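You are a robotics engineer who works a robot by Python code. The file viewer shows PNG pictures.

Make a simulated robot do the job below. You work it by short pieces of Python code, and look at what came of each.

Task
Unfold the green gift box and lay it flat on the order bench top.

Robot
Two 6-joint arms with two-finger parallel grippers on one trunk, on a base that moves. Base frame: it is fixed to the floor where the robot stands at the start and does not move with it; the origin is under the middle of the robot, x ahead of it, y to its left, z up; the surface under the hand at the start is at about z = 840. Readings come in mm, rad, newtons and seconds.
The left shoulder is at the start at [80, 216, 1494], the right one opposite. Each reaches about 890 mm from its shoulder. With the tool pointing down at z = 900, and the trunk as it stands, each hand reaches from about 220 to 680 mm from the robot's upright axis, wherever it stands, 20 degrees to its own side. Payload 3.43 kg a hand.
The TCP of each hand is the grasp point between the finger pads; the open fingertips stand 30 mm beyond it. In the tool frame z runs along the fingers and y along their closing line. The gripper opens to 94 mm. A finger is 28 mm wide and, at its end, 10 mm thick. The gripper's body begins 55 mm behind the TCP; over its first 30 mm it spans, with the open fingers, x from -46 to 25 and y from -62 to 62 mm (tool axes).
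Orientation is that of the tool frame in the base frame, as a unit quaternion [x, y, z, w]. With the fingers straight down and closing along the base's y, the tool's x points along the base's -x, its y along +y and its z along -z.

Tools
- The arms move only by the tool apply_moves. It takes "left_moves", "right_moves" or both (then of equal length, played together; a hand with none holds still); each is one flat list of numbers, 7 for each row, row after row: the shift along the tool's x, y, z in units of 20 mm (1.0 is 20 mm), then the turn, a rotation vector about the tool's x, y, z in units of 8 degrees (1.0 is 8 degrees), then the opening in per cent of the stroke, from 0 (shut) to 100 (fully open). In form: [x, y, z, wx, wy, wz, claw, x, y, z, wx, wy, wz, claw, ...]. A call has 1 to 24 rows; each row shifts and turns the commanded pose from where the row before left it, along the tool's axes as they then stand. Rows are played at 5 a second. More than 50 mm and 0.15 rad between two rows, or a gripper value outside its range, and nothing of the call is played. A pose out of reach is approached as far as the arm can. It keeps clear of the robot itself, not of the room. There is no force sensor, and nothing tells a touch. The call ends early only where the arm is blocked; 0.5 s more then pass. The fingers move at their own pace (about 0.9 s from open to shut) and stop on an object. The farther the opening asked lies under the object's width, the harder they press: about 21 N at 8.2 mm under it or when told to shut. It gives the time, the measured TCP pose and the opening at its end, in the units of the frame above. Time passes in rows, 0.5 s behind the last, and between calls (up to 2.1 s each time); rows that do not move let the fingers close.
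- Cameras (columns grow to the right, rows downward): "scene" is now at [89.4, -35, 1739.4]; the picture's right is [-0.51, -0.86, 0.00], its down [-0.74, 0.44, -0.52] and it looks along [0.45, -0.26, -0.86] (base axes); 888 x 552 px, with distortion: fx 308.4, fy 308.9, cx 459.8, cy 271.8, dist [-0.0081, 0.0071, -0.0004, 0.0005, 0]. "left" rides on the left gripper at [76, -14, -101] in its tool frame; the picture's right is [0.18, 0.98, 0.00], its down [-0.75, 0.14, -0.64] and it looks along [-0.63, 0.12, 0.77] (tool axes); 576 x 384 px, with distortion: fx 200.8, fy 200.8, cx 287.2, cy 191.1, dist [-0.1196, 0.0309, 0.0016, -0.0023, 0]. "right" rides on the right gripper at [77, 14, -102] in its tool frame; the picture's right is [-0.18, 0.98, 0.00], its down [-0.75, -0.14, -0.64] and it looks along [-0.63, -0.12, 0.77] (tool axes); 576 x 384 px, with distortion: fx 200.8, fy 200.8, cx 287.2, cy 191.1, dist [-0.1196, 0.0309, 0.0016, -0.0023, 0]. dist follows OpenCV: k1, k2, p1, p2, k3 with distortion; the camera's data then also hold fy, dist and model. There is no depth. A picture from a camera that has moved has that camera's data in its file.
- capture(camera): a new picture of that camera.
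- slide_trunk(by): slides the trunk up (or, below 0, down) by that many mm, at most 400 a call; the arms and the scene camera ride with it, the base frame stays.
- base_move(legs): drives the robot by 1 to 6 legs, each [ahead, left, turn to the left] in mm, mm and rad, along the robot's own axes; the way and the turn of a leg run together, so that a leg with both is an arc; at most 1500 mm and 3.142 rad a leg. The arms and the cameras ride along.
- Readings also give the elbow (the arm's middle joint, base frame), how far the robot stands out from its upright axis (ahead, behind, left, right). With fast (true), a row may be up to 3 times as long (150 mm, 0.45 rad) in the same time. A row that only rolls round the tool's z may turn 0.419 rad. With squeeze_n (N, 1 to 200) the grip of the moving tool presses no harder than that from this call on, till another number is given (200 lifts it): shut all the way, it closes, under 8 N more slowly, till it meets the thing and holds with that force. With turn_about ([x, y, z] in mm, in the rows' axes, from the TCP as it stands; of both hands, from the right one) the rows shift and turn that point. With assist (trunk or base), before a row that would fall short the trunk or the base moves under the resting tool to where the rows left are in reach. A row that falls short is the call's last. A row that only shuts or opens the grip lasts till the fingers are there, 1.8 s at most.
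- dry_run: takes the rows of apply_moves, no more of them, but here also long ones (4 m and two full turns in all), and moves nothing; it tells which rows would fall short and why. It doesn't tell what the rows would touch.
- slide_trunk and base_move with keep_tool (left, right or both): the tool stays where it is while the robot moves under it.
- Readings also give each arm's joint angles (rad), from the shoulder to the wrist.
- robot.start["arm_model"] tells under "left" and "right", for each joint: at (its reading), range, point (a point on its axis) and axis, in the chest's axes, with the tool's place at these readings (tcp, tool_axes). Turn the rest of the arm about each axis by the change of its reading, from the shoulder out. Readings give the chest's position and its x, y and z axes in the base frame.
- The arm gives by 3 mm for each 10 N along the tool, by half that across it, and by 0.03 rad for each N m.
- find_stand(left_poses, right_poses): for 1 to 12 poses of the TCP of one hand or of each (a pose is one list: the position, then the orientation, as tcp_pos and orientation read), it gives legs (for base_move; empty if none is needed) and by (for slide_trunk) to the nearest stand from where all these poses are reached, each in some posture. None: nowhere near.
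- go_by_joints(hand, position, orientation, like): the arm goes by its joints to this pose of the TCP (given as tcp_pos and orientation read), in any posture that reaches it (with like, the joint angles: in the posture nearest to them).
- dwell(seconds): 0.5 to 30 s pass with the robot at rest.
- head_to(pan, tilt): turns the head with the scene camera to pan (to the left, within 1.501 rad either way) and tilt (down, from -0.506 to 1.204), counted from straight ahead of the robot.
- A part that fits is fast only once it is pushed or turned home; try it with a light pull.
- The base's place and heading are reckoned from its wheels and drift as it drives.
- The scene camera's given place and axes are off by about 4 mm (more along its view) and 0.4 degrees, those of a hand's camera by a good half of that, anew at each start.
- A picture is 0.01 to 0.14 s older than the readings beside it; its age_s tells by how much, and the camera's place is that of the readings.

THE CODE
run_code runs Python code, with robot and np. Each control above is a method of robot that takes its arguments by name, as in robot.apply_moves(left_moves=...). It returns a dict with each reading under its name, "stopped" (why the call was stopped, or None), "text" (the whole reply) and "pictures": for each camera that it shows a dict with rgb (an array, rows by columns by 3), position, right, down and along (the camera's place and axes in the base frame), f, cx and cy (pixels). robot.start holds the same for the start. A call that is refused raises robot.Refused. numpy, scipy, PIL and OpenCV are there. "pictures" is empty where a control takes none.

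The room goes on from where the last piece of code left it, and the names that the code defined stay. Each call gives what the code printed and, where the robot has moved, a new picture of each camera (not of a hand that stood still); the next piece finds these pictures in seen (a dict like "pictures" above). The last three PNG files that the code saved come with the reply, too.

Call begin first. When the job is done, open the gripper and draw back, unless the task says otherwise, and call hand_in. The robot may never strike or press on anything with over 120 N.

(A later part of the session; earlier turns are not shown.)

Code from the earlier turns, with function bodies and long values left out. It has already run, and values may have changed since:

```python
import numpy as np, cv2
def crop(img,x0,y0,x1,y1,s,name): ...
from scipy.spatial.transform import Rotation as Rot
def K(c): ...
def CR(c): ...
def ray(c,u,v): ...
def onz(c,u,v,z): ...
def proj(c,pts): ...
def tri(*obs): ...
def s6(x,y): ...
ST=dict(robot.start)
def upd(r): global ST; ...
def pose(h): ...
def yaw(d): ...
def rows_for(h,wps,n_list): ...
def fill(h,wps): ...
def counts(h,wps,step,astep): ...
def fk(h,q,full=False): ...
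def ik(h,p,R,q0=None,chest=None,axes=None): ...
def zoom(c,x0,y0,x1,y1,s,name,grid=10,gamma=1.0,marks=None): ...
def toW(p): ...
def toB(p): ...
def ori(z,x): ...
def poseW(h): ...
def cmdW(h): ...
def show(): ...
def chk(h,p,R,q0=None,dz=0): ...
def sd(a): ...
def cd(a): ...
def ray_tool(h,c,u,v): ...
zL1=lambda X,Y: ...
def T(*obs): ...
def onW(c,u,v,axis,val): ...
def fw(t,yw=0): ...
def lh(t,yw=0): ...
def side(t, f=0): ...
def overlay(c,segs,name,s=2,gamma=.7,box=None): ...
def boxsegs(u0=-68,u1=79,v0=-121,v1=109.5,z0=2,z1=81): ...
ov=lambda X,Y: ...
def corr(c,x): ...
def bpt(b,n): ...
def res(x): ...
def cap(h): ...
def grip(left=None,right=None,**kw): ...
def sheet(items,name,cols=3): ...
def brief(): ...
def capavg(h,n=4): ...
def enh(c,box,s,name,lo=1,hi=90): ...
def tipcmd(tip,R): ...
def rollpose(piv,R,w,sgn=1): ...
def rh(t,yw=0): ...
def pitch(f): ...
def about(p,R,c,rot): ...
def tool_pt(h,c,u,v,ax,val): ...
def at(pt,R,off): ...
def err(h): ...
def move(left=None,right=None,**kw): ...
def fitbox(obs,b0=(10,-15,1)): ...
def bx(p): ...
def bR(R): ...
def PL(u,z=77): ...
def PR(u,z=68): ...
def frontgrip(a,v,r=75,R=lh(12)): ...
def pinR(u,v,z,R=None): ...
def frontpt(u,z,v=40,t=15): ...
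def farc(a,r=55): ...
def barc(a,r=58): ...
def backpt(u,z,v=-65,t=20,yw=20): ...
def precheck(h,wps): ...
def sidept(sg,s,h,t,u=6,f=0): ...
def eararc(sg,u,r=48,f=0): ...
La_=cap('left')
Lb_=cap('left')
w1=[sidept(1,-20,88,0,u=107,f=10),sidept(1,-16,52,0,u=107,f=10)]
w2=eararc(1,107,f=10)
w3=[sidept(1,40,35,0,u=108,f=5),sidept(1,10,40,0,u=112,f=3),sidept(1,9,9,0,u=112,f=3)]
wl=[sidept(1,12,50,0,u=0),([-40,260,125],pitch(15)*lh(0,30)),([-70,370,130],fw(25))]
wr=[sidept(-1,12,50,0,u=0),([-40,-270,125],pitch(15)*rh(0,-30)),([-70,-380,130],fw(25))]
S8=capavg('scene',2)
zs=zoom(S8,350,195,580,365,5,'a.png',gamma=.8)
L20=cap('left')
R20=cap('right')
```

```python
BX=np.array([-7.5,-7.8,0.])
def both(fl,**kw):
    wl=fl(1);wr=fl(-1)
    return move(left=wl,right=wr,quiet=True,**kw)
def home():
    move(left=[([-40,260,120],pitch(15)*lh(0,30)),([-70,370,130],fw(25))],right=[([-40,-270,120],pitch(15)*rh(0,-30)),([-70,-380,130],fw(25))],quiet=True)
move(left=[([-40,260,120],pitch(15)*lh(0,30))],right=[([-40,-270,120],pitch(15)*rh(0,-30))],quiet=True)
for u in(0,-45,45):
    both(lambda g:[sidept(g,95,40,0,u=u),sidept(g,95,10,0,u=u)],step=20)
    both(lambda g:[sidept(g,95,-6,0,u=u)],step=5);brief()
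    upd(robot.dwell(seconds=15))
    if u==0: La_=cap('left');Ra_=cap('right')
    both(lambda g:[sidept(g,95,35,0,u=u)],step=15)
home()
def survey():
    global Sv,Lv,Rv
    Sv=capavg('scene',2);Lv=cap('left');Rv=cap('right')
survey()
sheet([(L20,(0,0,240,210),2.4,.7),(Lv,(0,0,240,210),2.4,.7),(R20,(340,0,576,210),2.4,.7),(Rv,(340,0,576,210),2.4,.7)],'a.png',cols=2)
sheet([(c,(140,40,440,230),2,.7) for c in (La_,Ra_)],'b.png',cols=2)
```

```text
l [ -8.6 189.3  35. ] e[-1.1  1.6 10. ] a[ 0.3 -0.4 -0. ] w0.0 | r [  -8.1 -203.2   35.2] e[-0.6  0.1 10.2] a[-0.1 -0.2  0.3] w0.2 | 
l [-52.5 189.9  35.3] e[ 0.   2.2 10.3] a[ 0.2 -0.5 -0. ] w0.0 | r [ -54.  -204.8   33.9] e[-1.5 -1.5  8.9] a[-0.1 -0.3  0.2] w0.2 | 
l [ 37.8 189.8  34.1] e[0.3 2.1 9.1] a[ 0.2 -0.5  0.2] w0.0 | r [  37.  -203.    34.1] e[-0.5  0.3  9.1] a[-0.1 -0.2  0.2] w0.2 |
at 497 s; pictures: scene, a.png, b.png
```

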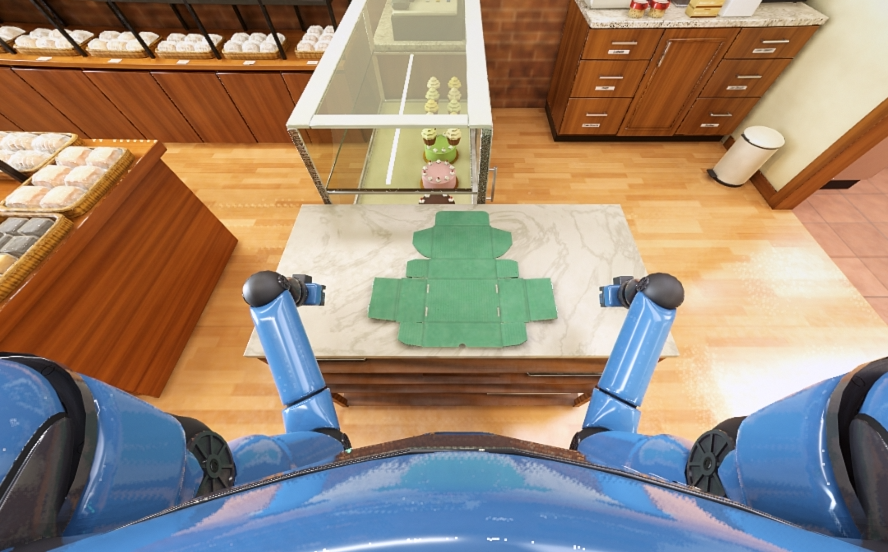

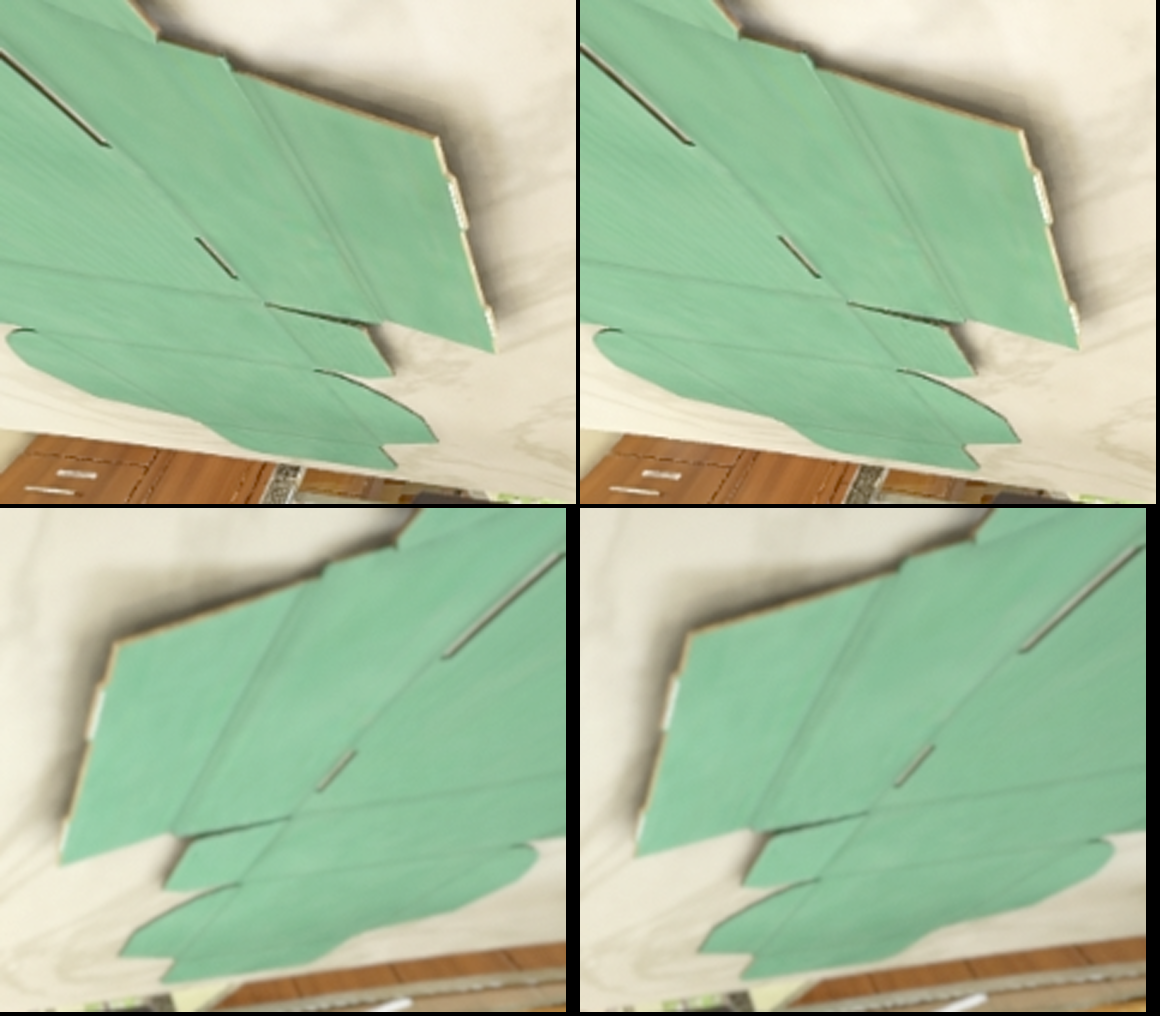

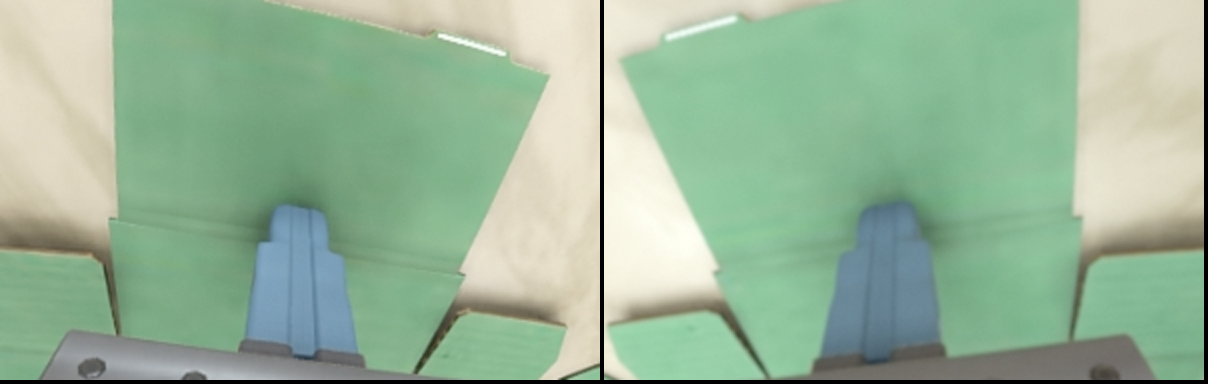

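```python
def lowR(g,f=60,roll=0): # camera outboard, closing nearly vertical
    return Rot.from_euler('x',g*roll,degrees=True)*pitch(f)*(lh(0) if g>0 else rh(0))
for dz in(0,-100):
  for g,h in((1,'left'),(-1,'right')):
    q=None
    for p in([-130,g*250-8,90],[-125,g*250-8,35],[-95,g*250-8,50]):
        q=chk(h,p,lowR(g),q,dz=dz)
    p_,R_,pts=fk(h,q,True);print('  elbow',toW(np.array(ST['chest axes']).T@pts[3]+ST['chest position']+[0,0,dz]))
zl=zoom(Lv,60,0,240,170,5,'a.png',gamma=.7);zs=zoom(Sv,350,195,580,365,5,'b.png',gamma=.8)
```

```text
left [-130  242   90] q [0.17, -0.52, 0.0, 2.01, 0.34, -0.47, -1.96] e 0.0
left [-125  242   35] q [0.17, -0.47, 0.0, 1.8, 0.47, -0.33, -2.11] e 0.0
left [-95 242  50] q [0.14, -0.4, 0.0, 1.81, 0.34, -0.39, -1.96] e 0.0
  elbow [-576.8  197.9  240. ]
right [-130 -258   90] q [0.25, -0.52, 0.0, 2.01, 0.45, -0.5, -2.1] e 0.0
right [-125 -258   35] q [0.24, -0.46, 0.0, 1.8, 0.61, -0.36, -2.27] e 0.0
right [ -95 -258   50] q [0.21, -0.4, 0.0, 1.81, 0.45, -0.41, -2.09] e 0.0
  elbow [-573.8 -196.5  239.9]
left [-130  242   90] q [0.17, -0.53, 0.0, 2.33, 0.22, -0.77, -1.82] e 0.0
left [-125  242   35] q [0.17, -0.52, 0.0, 2.15, 0.26, -0.61, -1.87] e 0.0
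left [-95 242  50] q [0.14, -0.44, 0.0, 2.15, 0.2, -0.68, -1.8] e 0.0
  elbow [-588.8  196.1  143.9]
right [-130 -258   90] q [0.25, -0.53, 0.0, 2.33, 0.3, -0.79, -1.91] e 0.0
right [-125 -258   35] q [0.24, -0.52, 0.0, 2.15, 0.35, -0.63, -1.98] e 0.0
right [ -95 -258   50] q [0.21, -0.44, 0.0, 2.15, 0.27, -0.69, -1.89] e 0.0
  elbow [-585.6 -194.1  143.8]
at 497 s; pictures: a.png, b.png
```

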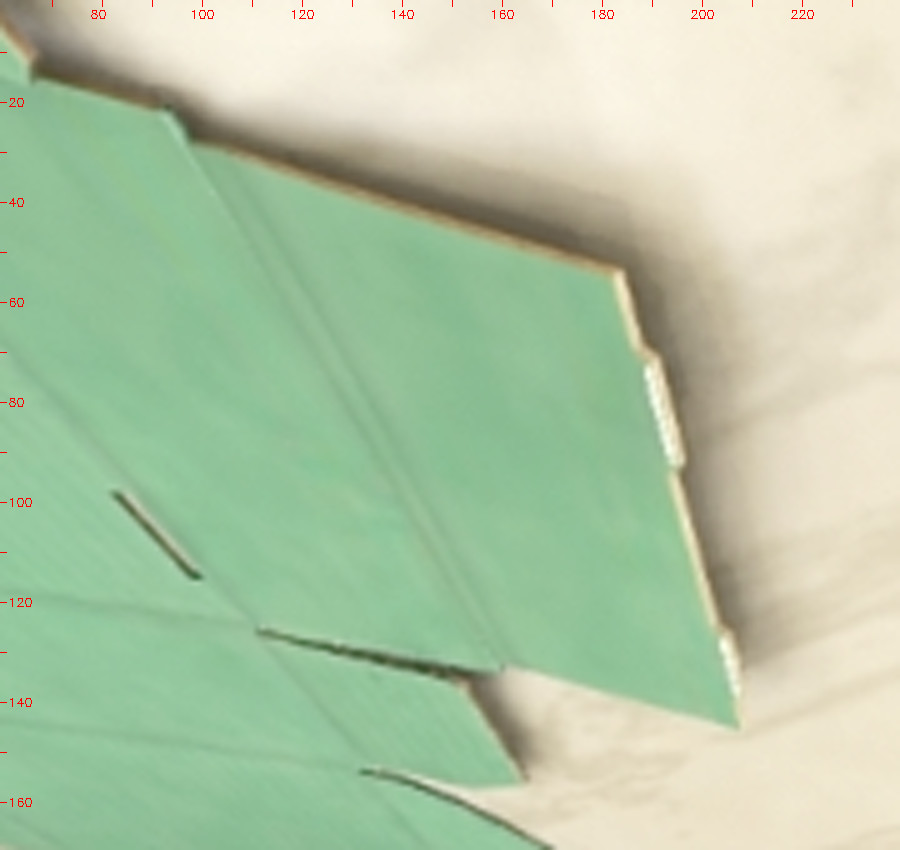

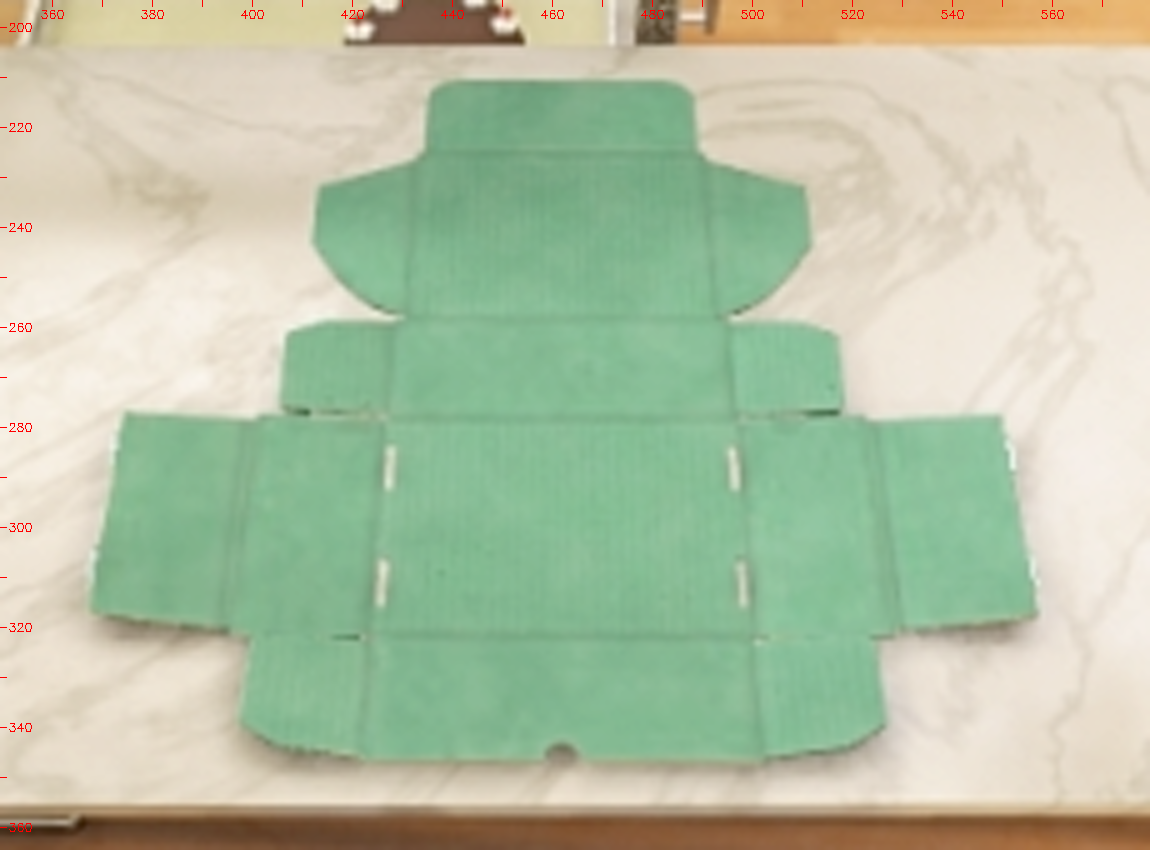

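```python
OP=24;WO=OP*.94
def lowpt(g,u,s,z,roll=0,op=OP,w=None):
    # u,s,z: lower pad's tip edge (middle), box frame
    R=bR(lowR(g,roll=roll));w=WO if w is None else w
    return (at(bx([u,g*(112.5+s),z]),R,[0,-g*w/2,31]),R,op)
w1=[([-100,330,120],pitch(40)*lh(0,45),OP),lowpt(1,-85,161,70),lowpt(1,-85,161,20)]
assert precheck('left',w1)
move(left=w1[:2],quiet=True);move(left=w1[2:],step=12,quiet=True);brief()
L21=cap('left');zl=zoom(L21,180,20,460,230,4,'a.png',gamma=.7)
```

```text
l [-115.   267.6   48.1] e[-1.3  1.9  2.8] a[0.1 0.5 0. ] w23.0 | r [ -69.2 -380.4  131.2] e[ 0.8 -0.4  1.2] a[0.2 0.2 0.4] w0.2 |
at 502 s; pictures: scene, left, a.png
```

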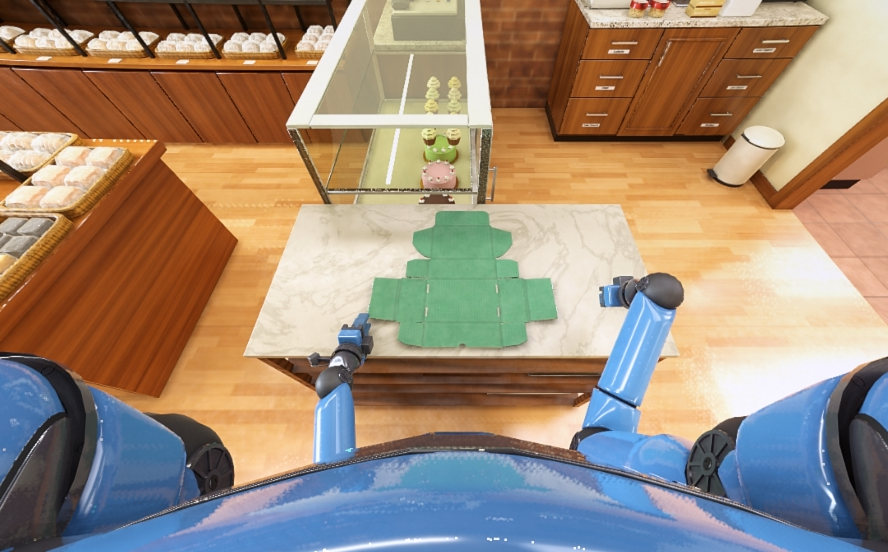

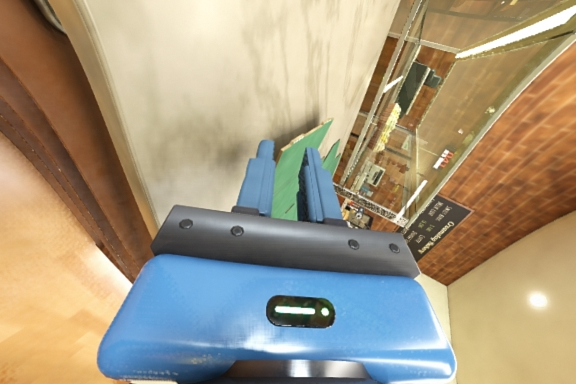

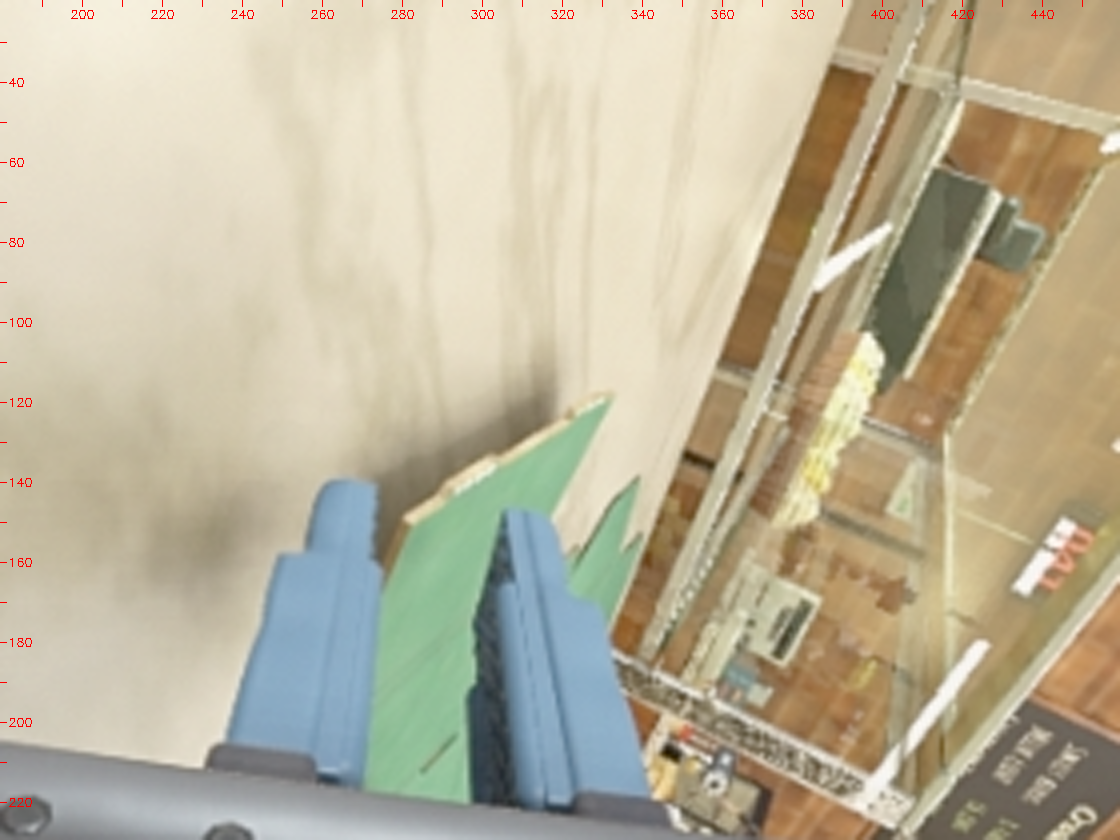

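```python
print('corner top',T((L21,*zl(412,525)),(Lv,183,54.5),(Sv,*zs(90,612))),'back',T((L21,*zl(612,400)),(Lv,207,145),(Sv,*zs(125,411))))
def tipL(h,g):
    p,R=poseW(h);return p+R.apply([0,-g*ST[h+'_width']/2,31])
print(tipL('left',1))
for z in(12,9,7):
    move(left=[lowpt(1,-80,161,z)],step=4,quiet=True);brief();print('  ',tipL('left',1))
L22=cap('left');zl=zoom(L22,220,90,380,220,6,'a.png',gamma=.7)
```

```text
corner top (array([-77.3, 265.5,  21.3]), [1.9, 1.8, 1.7]) back (array([ 56.3, 264.6,  21.9]), [1.1, 1.5, 0.7])
[-94.1 267.7  22.5]
l [-108.7  266.6   39.5] e[-0.   0.9  2.2] a[0.  0.4 0.3] w23.0 | r [ -69.4 -380.5  131.2] e[ 0.6 -0.5  1.2] a[0.3 0.2 0.3] w0.2 | 
   [-87.8 266.7  13.9]
l [-108.7  266.6   36. ] e[-0.   0.9  1.7] a[-0.   0.4  0. ] w23.0 | r [ -69.4 -380.5  131.2] e[ 0.6 -0.5  1.2] a[0.3 0.2 0.3] w0.2 | 
   [-87.8 266.6  10.4]
l [-108.3  267.3   35.8] e[0.4 1.6 3.5] a[0.2 0.3 0.2] w22.4 | r [ -69.6 -380.6  131.4] e[ 0.4 -0.6  1.4] a[0.3 0.2 0.3] w0.2 | 
   [-87.2 267.5  10.5]
at 503 s; pictures: scene, left, a.png
```

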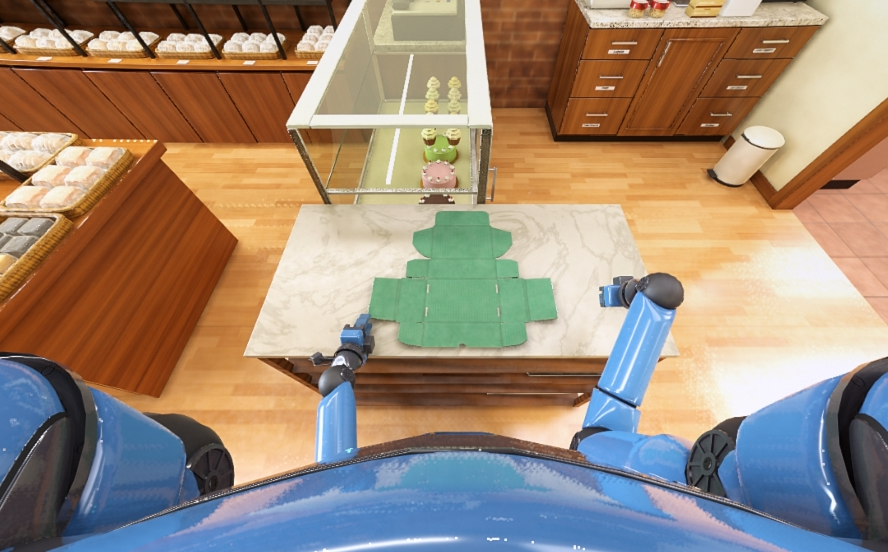

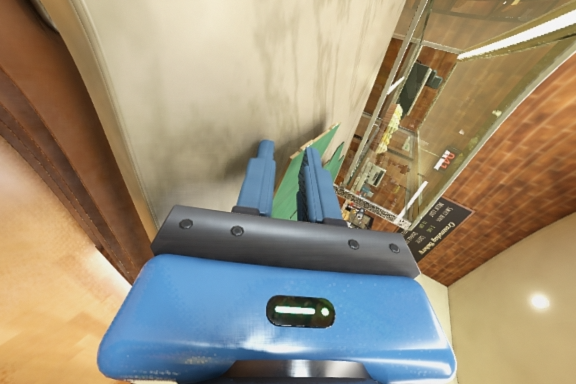

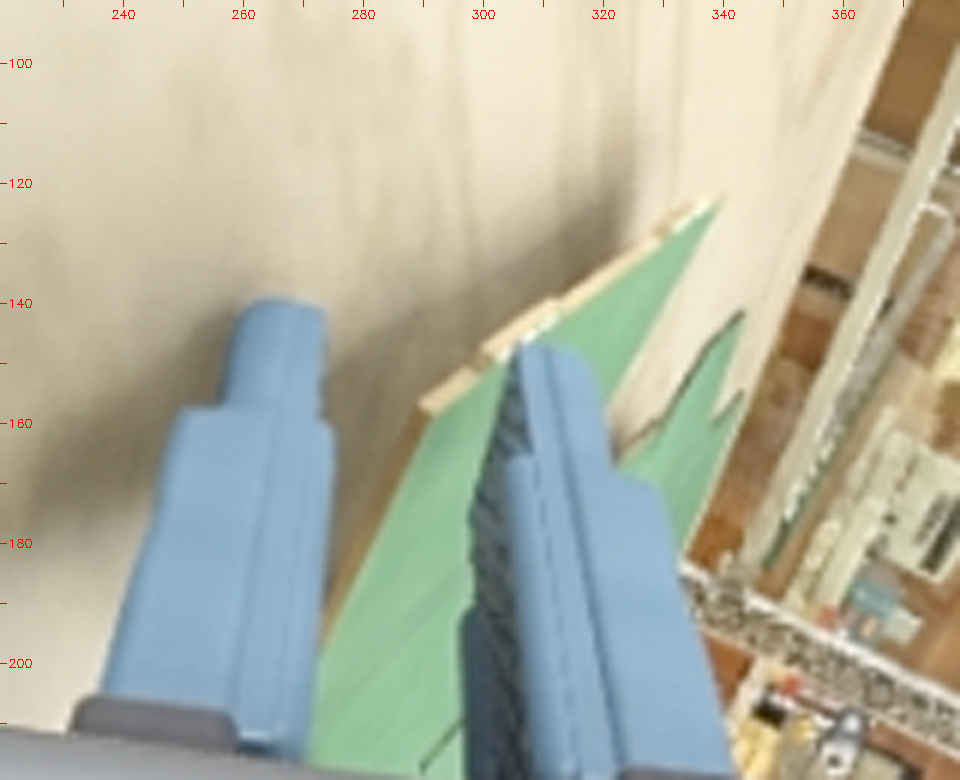

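```python
move(left=[lowpt(1,-80,149,10)],step=4,quiet=True)
move(left=[lowpt(1,-66,149,10)],step=3,quiet=True);brief();print('  ',tipL('left',1))
L23=cap('left')
grip(left=6,quiet=True);brief()
L24=cap('left');S9=capavg('scene',2)
sheet([(c,(220,90,380,220),3.6,.7) for c in (L23,L24)],'a.png',cols=2)
zs=zoom(S9,350,195,580,365,5,'b.png',gamma=.8)
```

```text
l [-95.9 255.8  37. ] e[-1.2  2.1  1.7] a[0.1 0.4 0.1] w23.2 | r [ -69.3 -380.5  131.2] e[ 0.7 -0.5  1.2] a[0.3 0.2 0.3] w0.2 | 
   [-75.  255.9  11.3]
l [-95.7 255.7  36.9] e[-1.   2.   1.6] a[0.2 0.3 0.1] w6.7 | r [ -69.3 -380.5  131.2] e[ 0.7 -0.5  1.2] a[0.3 0.2 0.4] w0.2 |
at 507 s; pictures: scene, left, a.png, b.png
```

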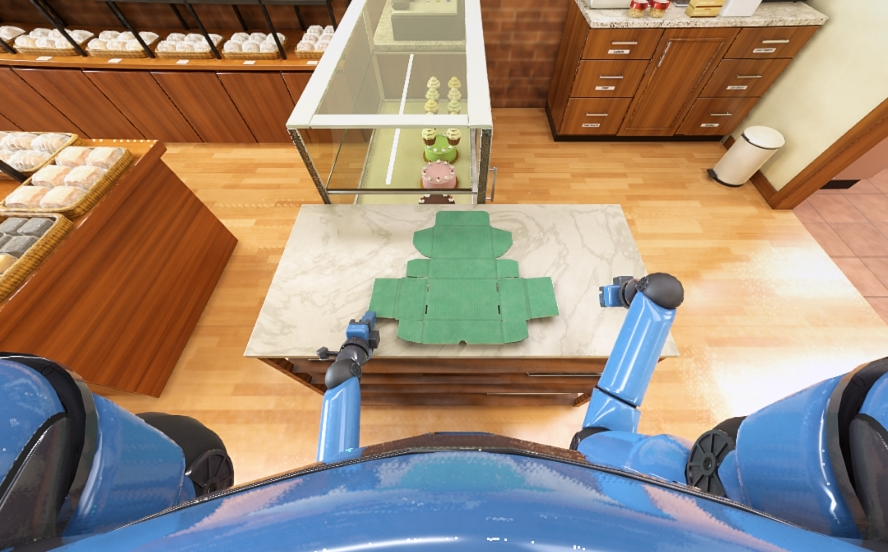

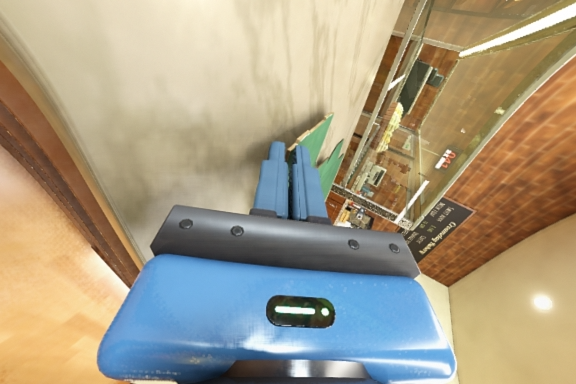

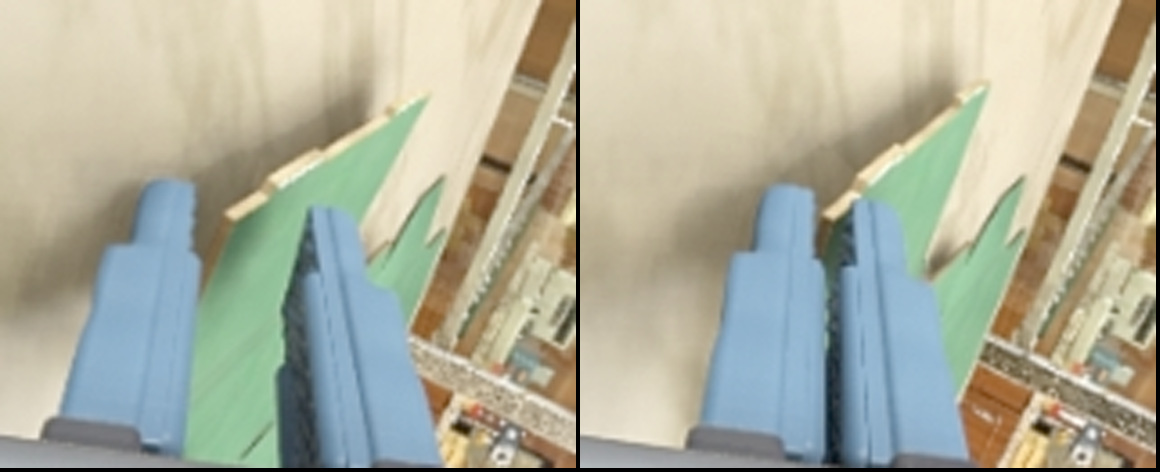

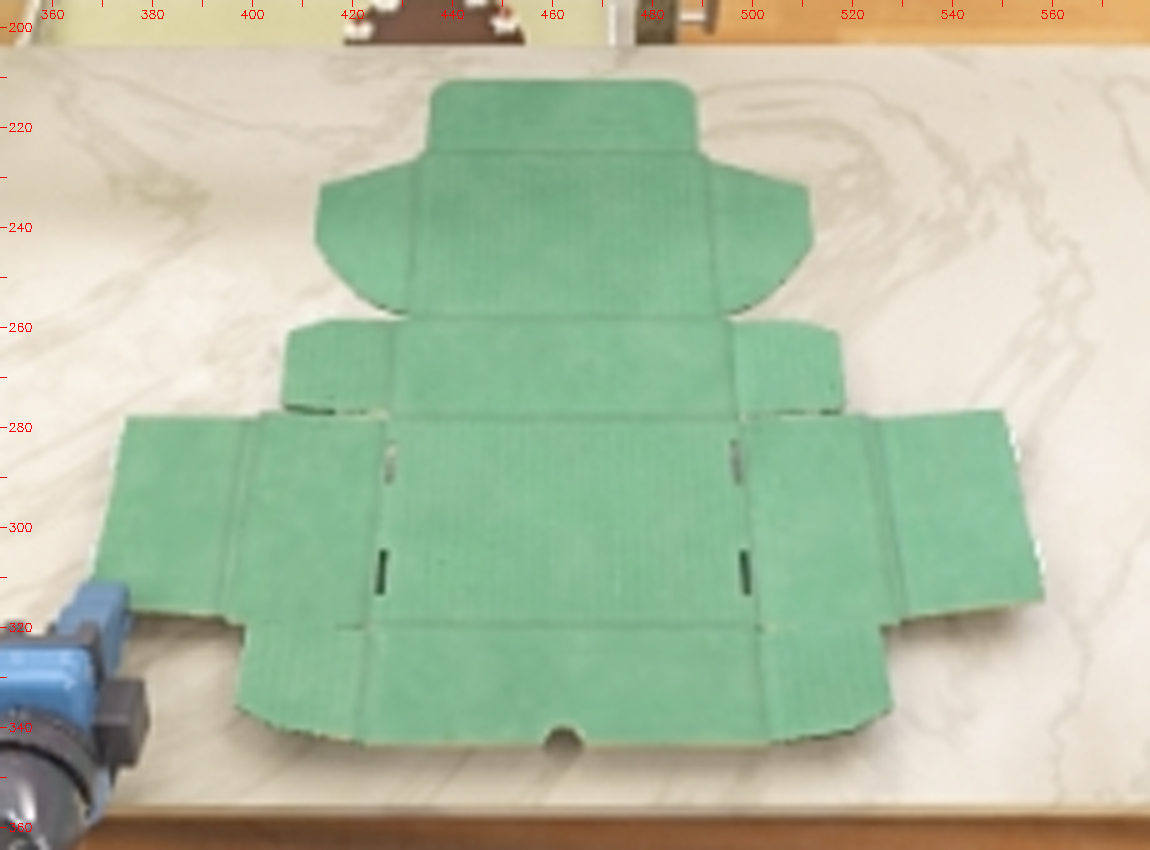

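```python
Rp15=bR(rh(15))
w1=[([-60,-250,120],pitch(15)*rh(5,-30)),pinR(-45,0,75,Rp15),pinR(-45,45,40,Rp15)]
assert precheck('right',w1+[pinR(-45,45,0,Rp15)])
move(right=w1,quiet=True);move(right=[pinR(-45,45,1,Rp15)],step=5,quiet=True);brief()
L25=cap('left');R25=cap('right');S10=capavg('scene',2)
sheet([(L25,(220,90,380,220),3.6,.7),(R25,(180,60,400,230),2.7,.7)],'a.png',cols=2)
zs=zoom(S10,350,195,580,365,5,'b.png',gamma=.8)
```

```text
l [-95.9 255.   39.1] e[-1.2  1.3  3.8] a[0.3 0.1 0.1] w6.1 | r [-54.3  28.2  37.8] e[-1.8 -1.   6.9] a[ 0.  -0.1  0.1] w0.2 |
at 514 s; pictures: scene, right, a.png, b.png
```

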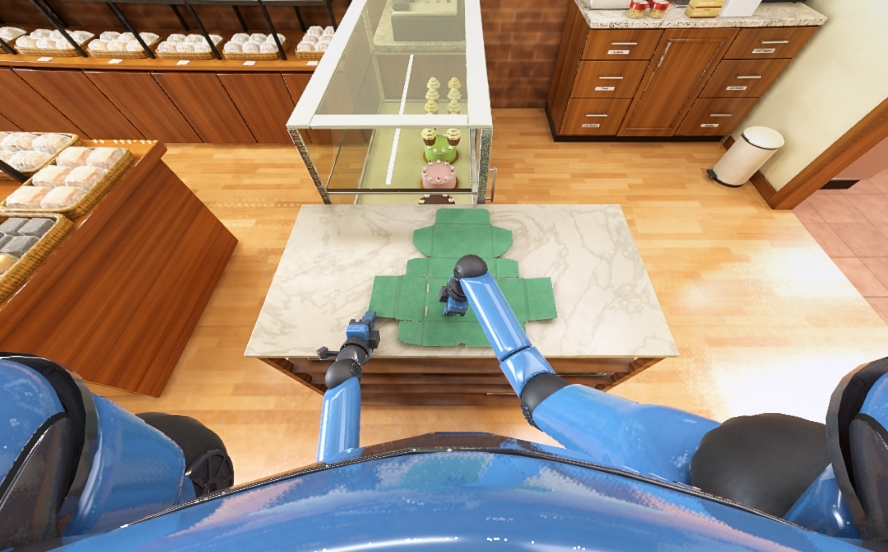

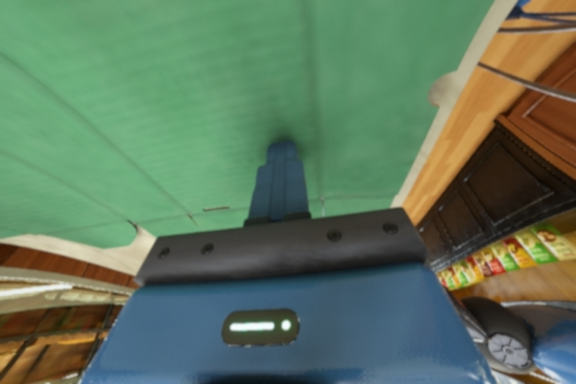

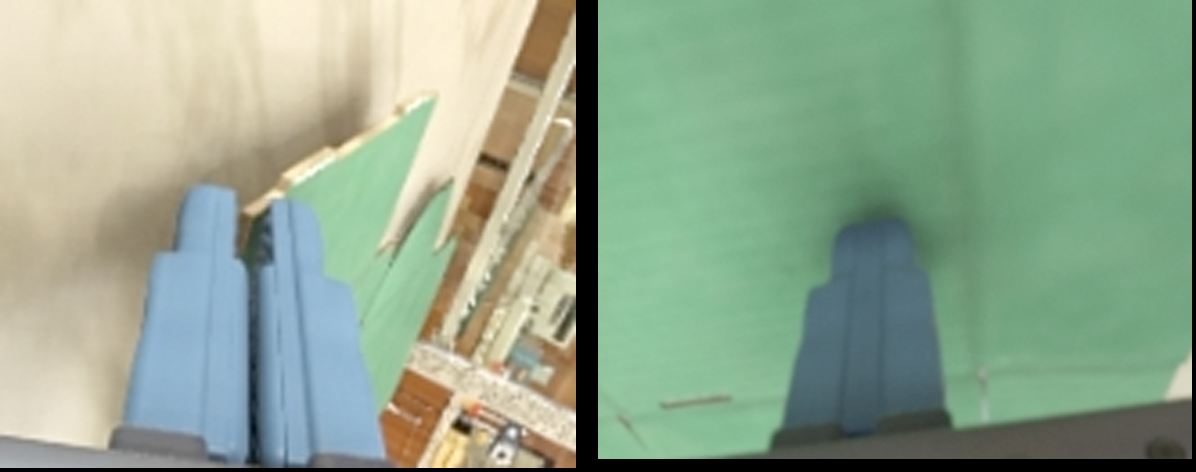

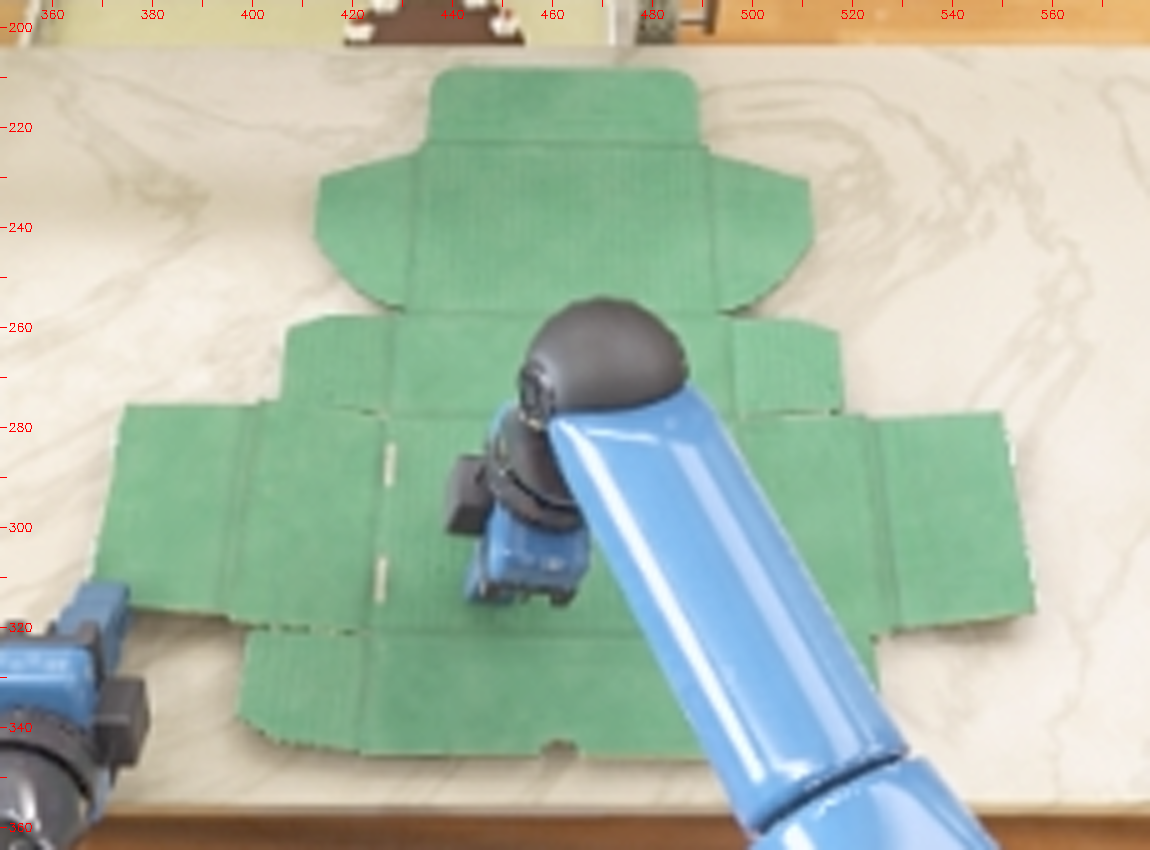

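```python
for n,p,u in(('B front',(232,622),-82.5),('B back',(262,400),67.5),('free back',(124,405),58),('tuck',(560,68),356)): print(n,onW(S10,*zs(*p),0,u))
for n,p,u in(('B front',(236,633),-82.5),('B back',(262,412),67.5),('free back',(125,411),58),('tuck',(560,80),356)): print(' before',n,onW(Sv,*zs(*p),0,u))
move(left=[lowpt(1,-63,149,9,op=3)],quiet=True);move(left=[(None,None,3),(None,None,3)],quiet=True);brief()
S11=capavg('scene',2);L26=cap('left')
zs=zoom(S11,350,255,450,345,10,'b.png',gamma=.8);zoom(L26,220,90,380,220,5,'a.png',gamma=.7)
```

```text
B front [-82.5 182.3  18. ]
B back [ 67.5 181.2  18.9]
free back [ 58.  264.3  27.1]
tuck [356.   -4.3  17.1]
 before B front [-82.5 182.5   3.6]
 before B back [ 67.5 183.3   5.2]
 before free back [ 58.  265.2  20.5]
 before tuck [356.   -4.1   4.7]
l [-92.7 255.   37.6] e[-1.   1.3  3.3] a[0.5 0.2 0.1] w4.3 | r [-54.3  28.9  36.7] e[-1.8 -0.3  5.8] a[ 0.  -0.3  0.3] w0.2 |
at 515 s; pictures: scene, b.png, a.png
```

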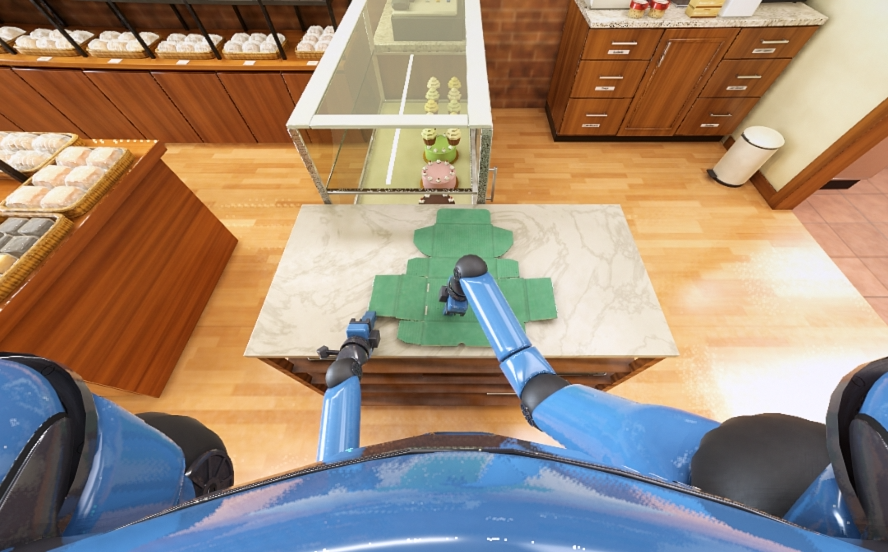

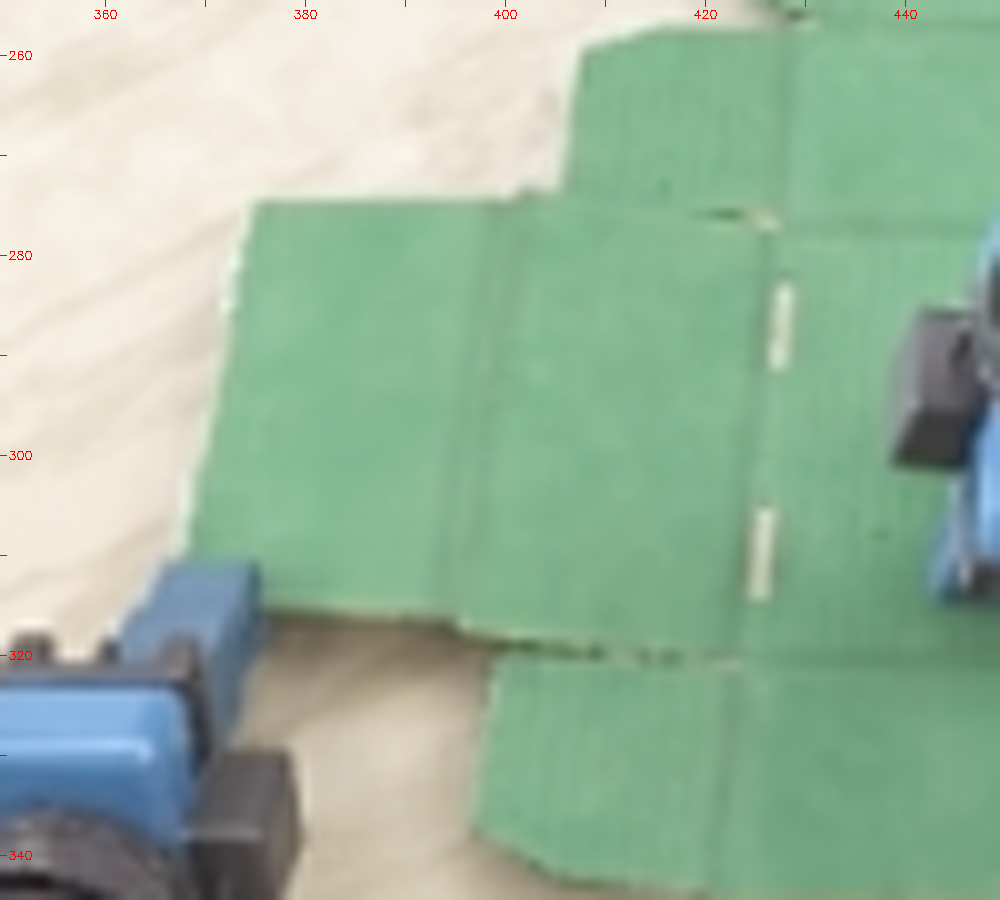

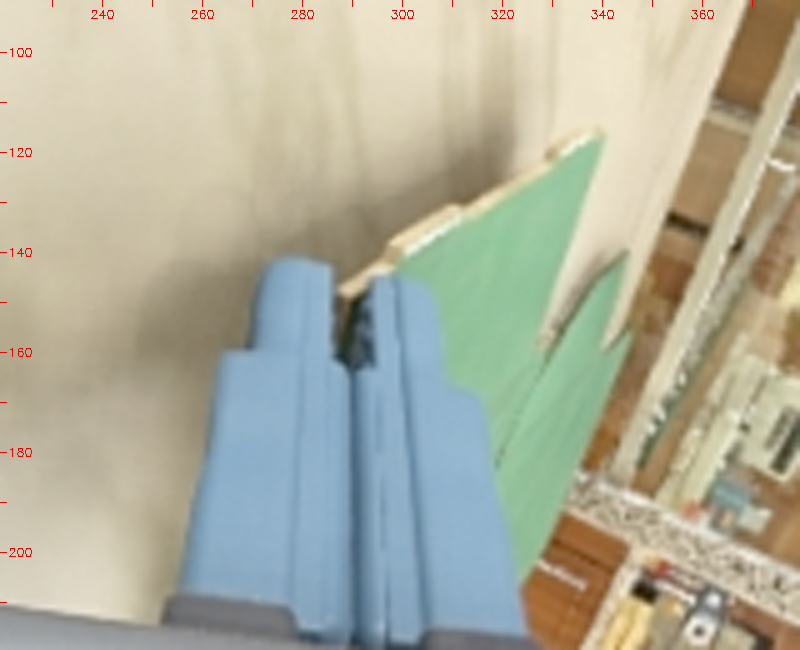

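```python
move(left=[lowpt(1,-63,149,9,roll=-4,op=3)],astep=1,quiet=True);brief()
upd(robot.dwell(seconds=25))
S12=capavg('scene',2)
grip(left=OP,quiet=True)
move(left=[lowpt(1,-70,149,11,roll=0),lowpt(1,-90,149,12)],step=4,quiet=True);brief()
move(left=[lowpt(1,-95,160,70)],step=15,quiet=True)
S13=capavg('scene',2);L27=cap('left')
sheet([(c,(350,255,450,345),6,.8) for c in(S12,S13)],'b.png',cols=2);zl=zoom(L27,180,60,380,230,5,'a.png',gamma=.7)
```

```text
l [-93.7 254.8  37.1] e[-2.  -0.7  2.9] a[ 0.4  0.1 -0.2] w4.7 | r [-54.1  29.1  36.7] e[-1.6 -0.   5.8] a[ 0.2 -0.3  0.3] w0.2 | 
l [-120.   254.6   41.1] e[-1.3  0.9  3.8] a[ 0.1 -0.  -0. ] w22.5 | r [-54.3  29.3  36.7] e[-1.8  0.1  5.8] a[ 0.2 -0.3  0.3] w0.2 |
at 546 s; pictures: scene, left, b.png, a.png
```

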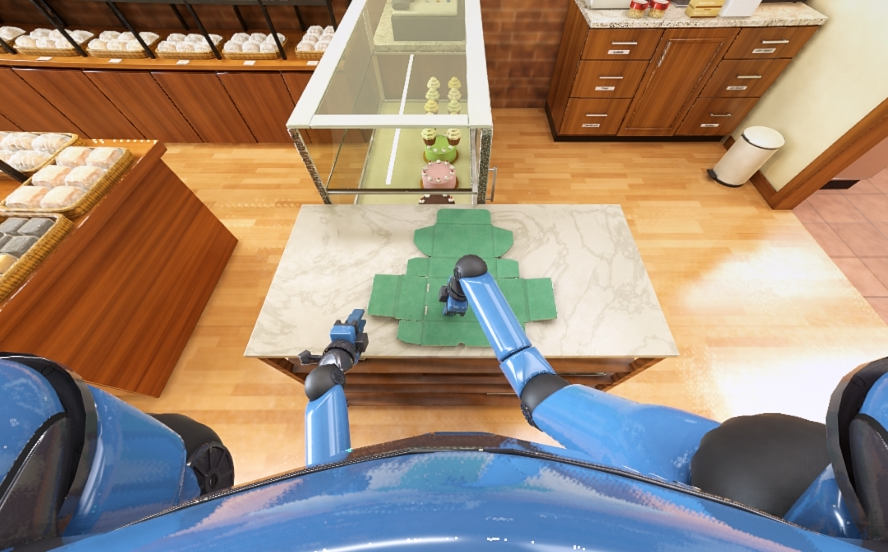

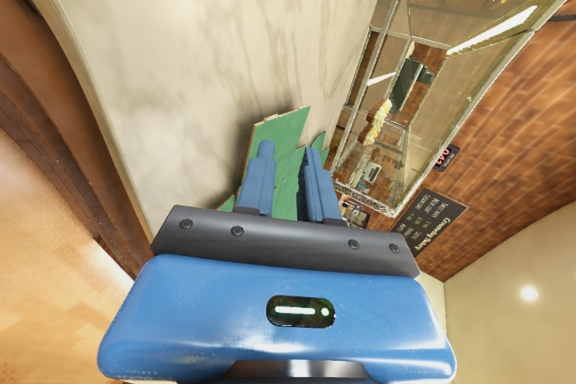

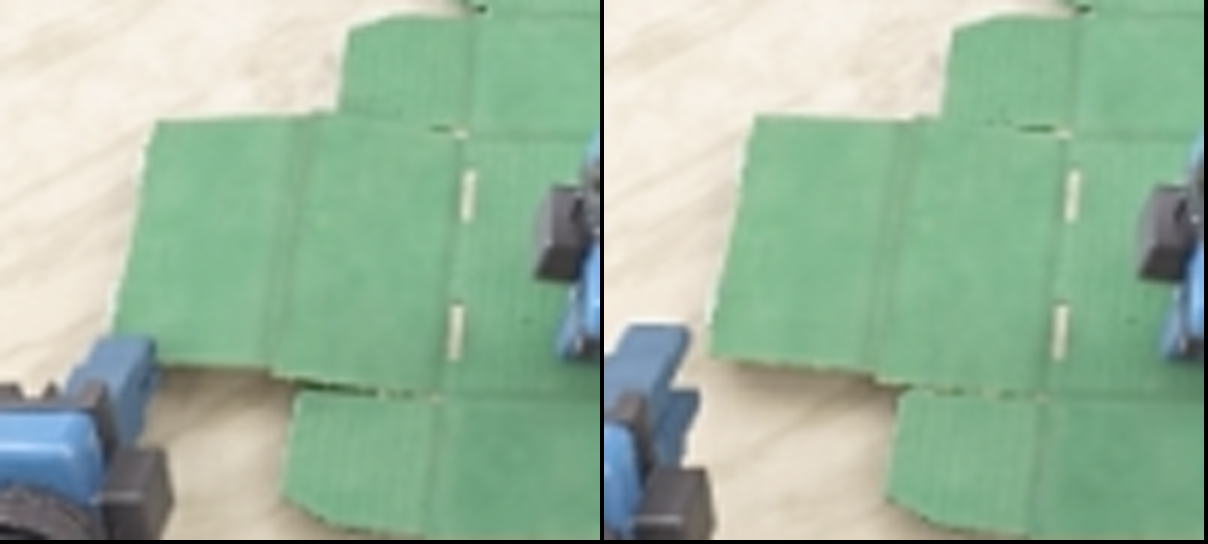

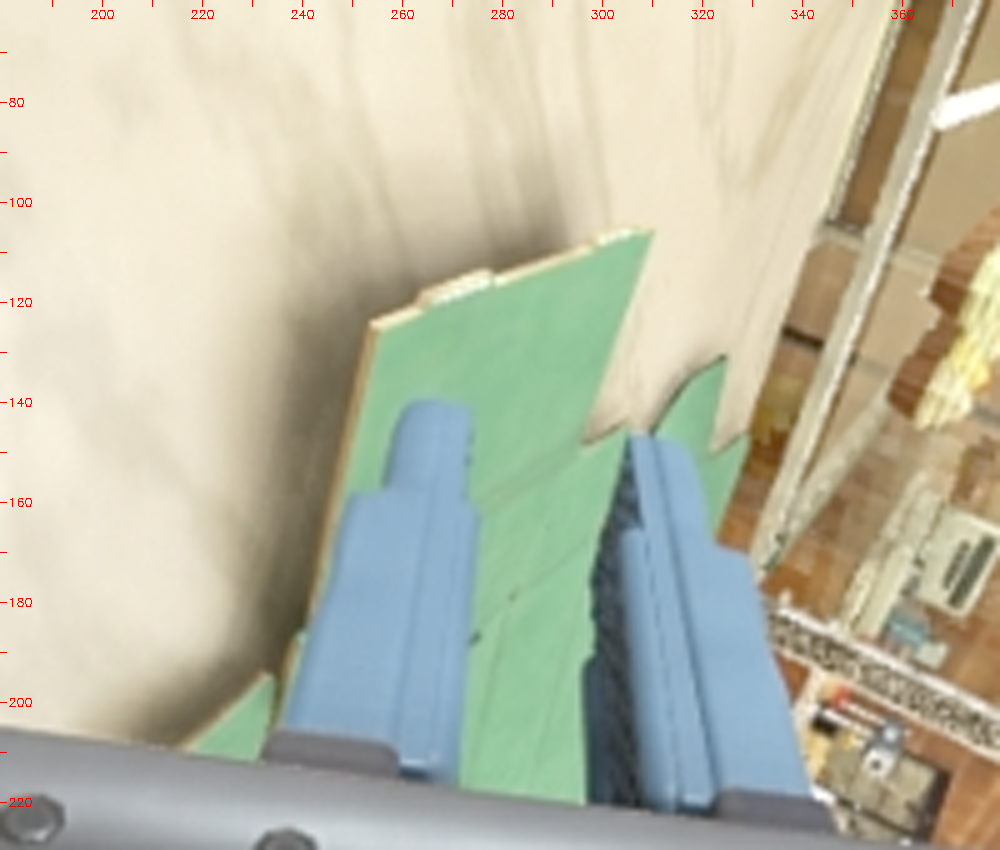

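```python
move(right=[pinR(-45,40,45,Rp15),pinR(-30,-70,60,bR(rh(5)))],step=20,quiet=True)
w1=[([-90,260,120],pitch(35)*lh(0)),sidept(1,75,70,0,u=0,f=5),sidept(1,72,35,0,u=0)]
assert precheck('left',w1)
move(left=w1,right=[pinR(0,-90,40,bR(rh(0))),pinR(0,-90,9,bR(rh(0))),pinR(0,-90,0,bR(rh(0)))],quiet=True)
move(left=[sidept(1,72,9,0,u=0),sidept(1,72,-4,0,u=0)],step=6,quiet=True);brief()
upd(robot.dwell(seconds=15))
move(left=[sidept(1,72,35,0,u=0),sidept(1,12,35,0,u=0),sidept(1,12,9,0,u=0)],step=15,quiet=True)
move(left=[sidept(1,12,-5,0,u=0)],step=5,quiet=True)
upd(robot.dwell(seconds=10))
move(left=[sidept(1,12,50,0,u=0)],right=[pinR(0,-90,50,bR(rh(0)))],step=20,quiet=True)
home();survey()
sheet([(L20,(0,0,240,210),2.4,.7),(Lv,(0,0,240,210),2.4,.7),(R20,(340,0,576,210),2.4,.7),(Rv,(340,0,576,210),2.4,.7)],'a.png',cols=2)
zs=zoom(Sv,350,195,580,365,5,'b.png',gamma=.8)
```

```text
l [ -7.7 167.1  34.8] e[-0.2  2.4  7.8] a[-0.  -0.4  0.1] w0.1 | r [ -8.8 -99.7  34.4] e[-1.3 -1.9  3.4] a[ 0.1 -0.1  0.2] w0.2 |
at 585 s; pictures: scene, right, left, a.png, b.png
```

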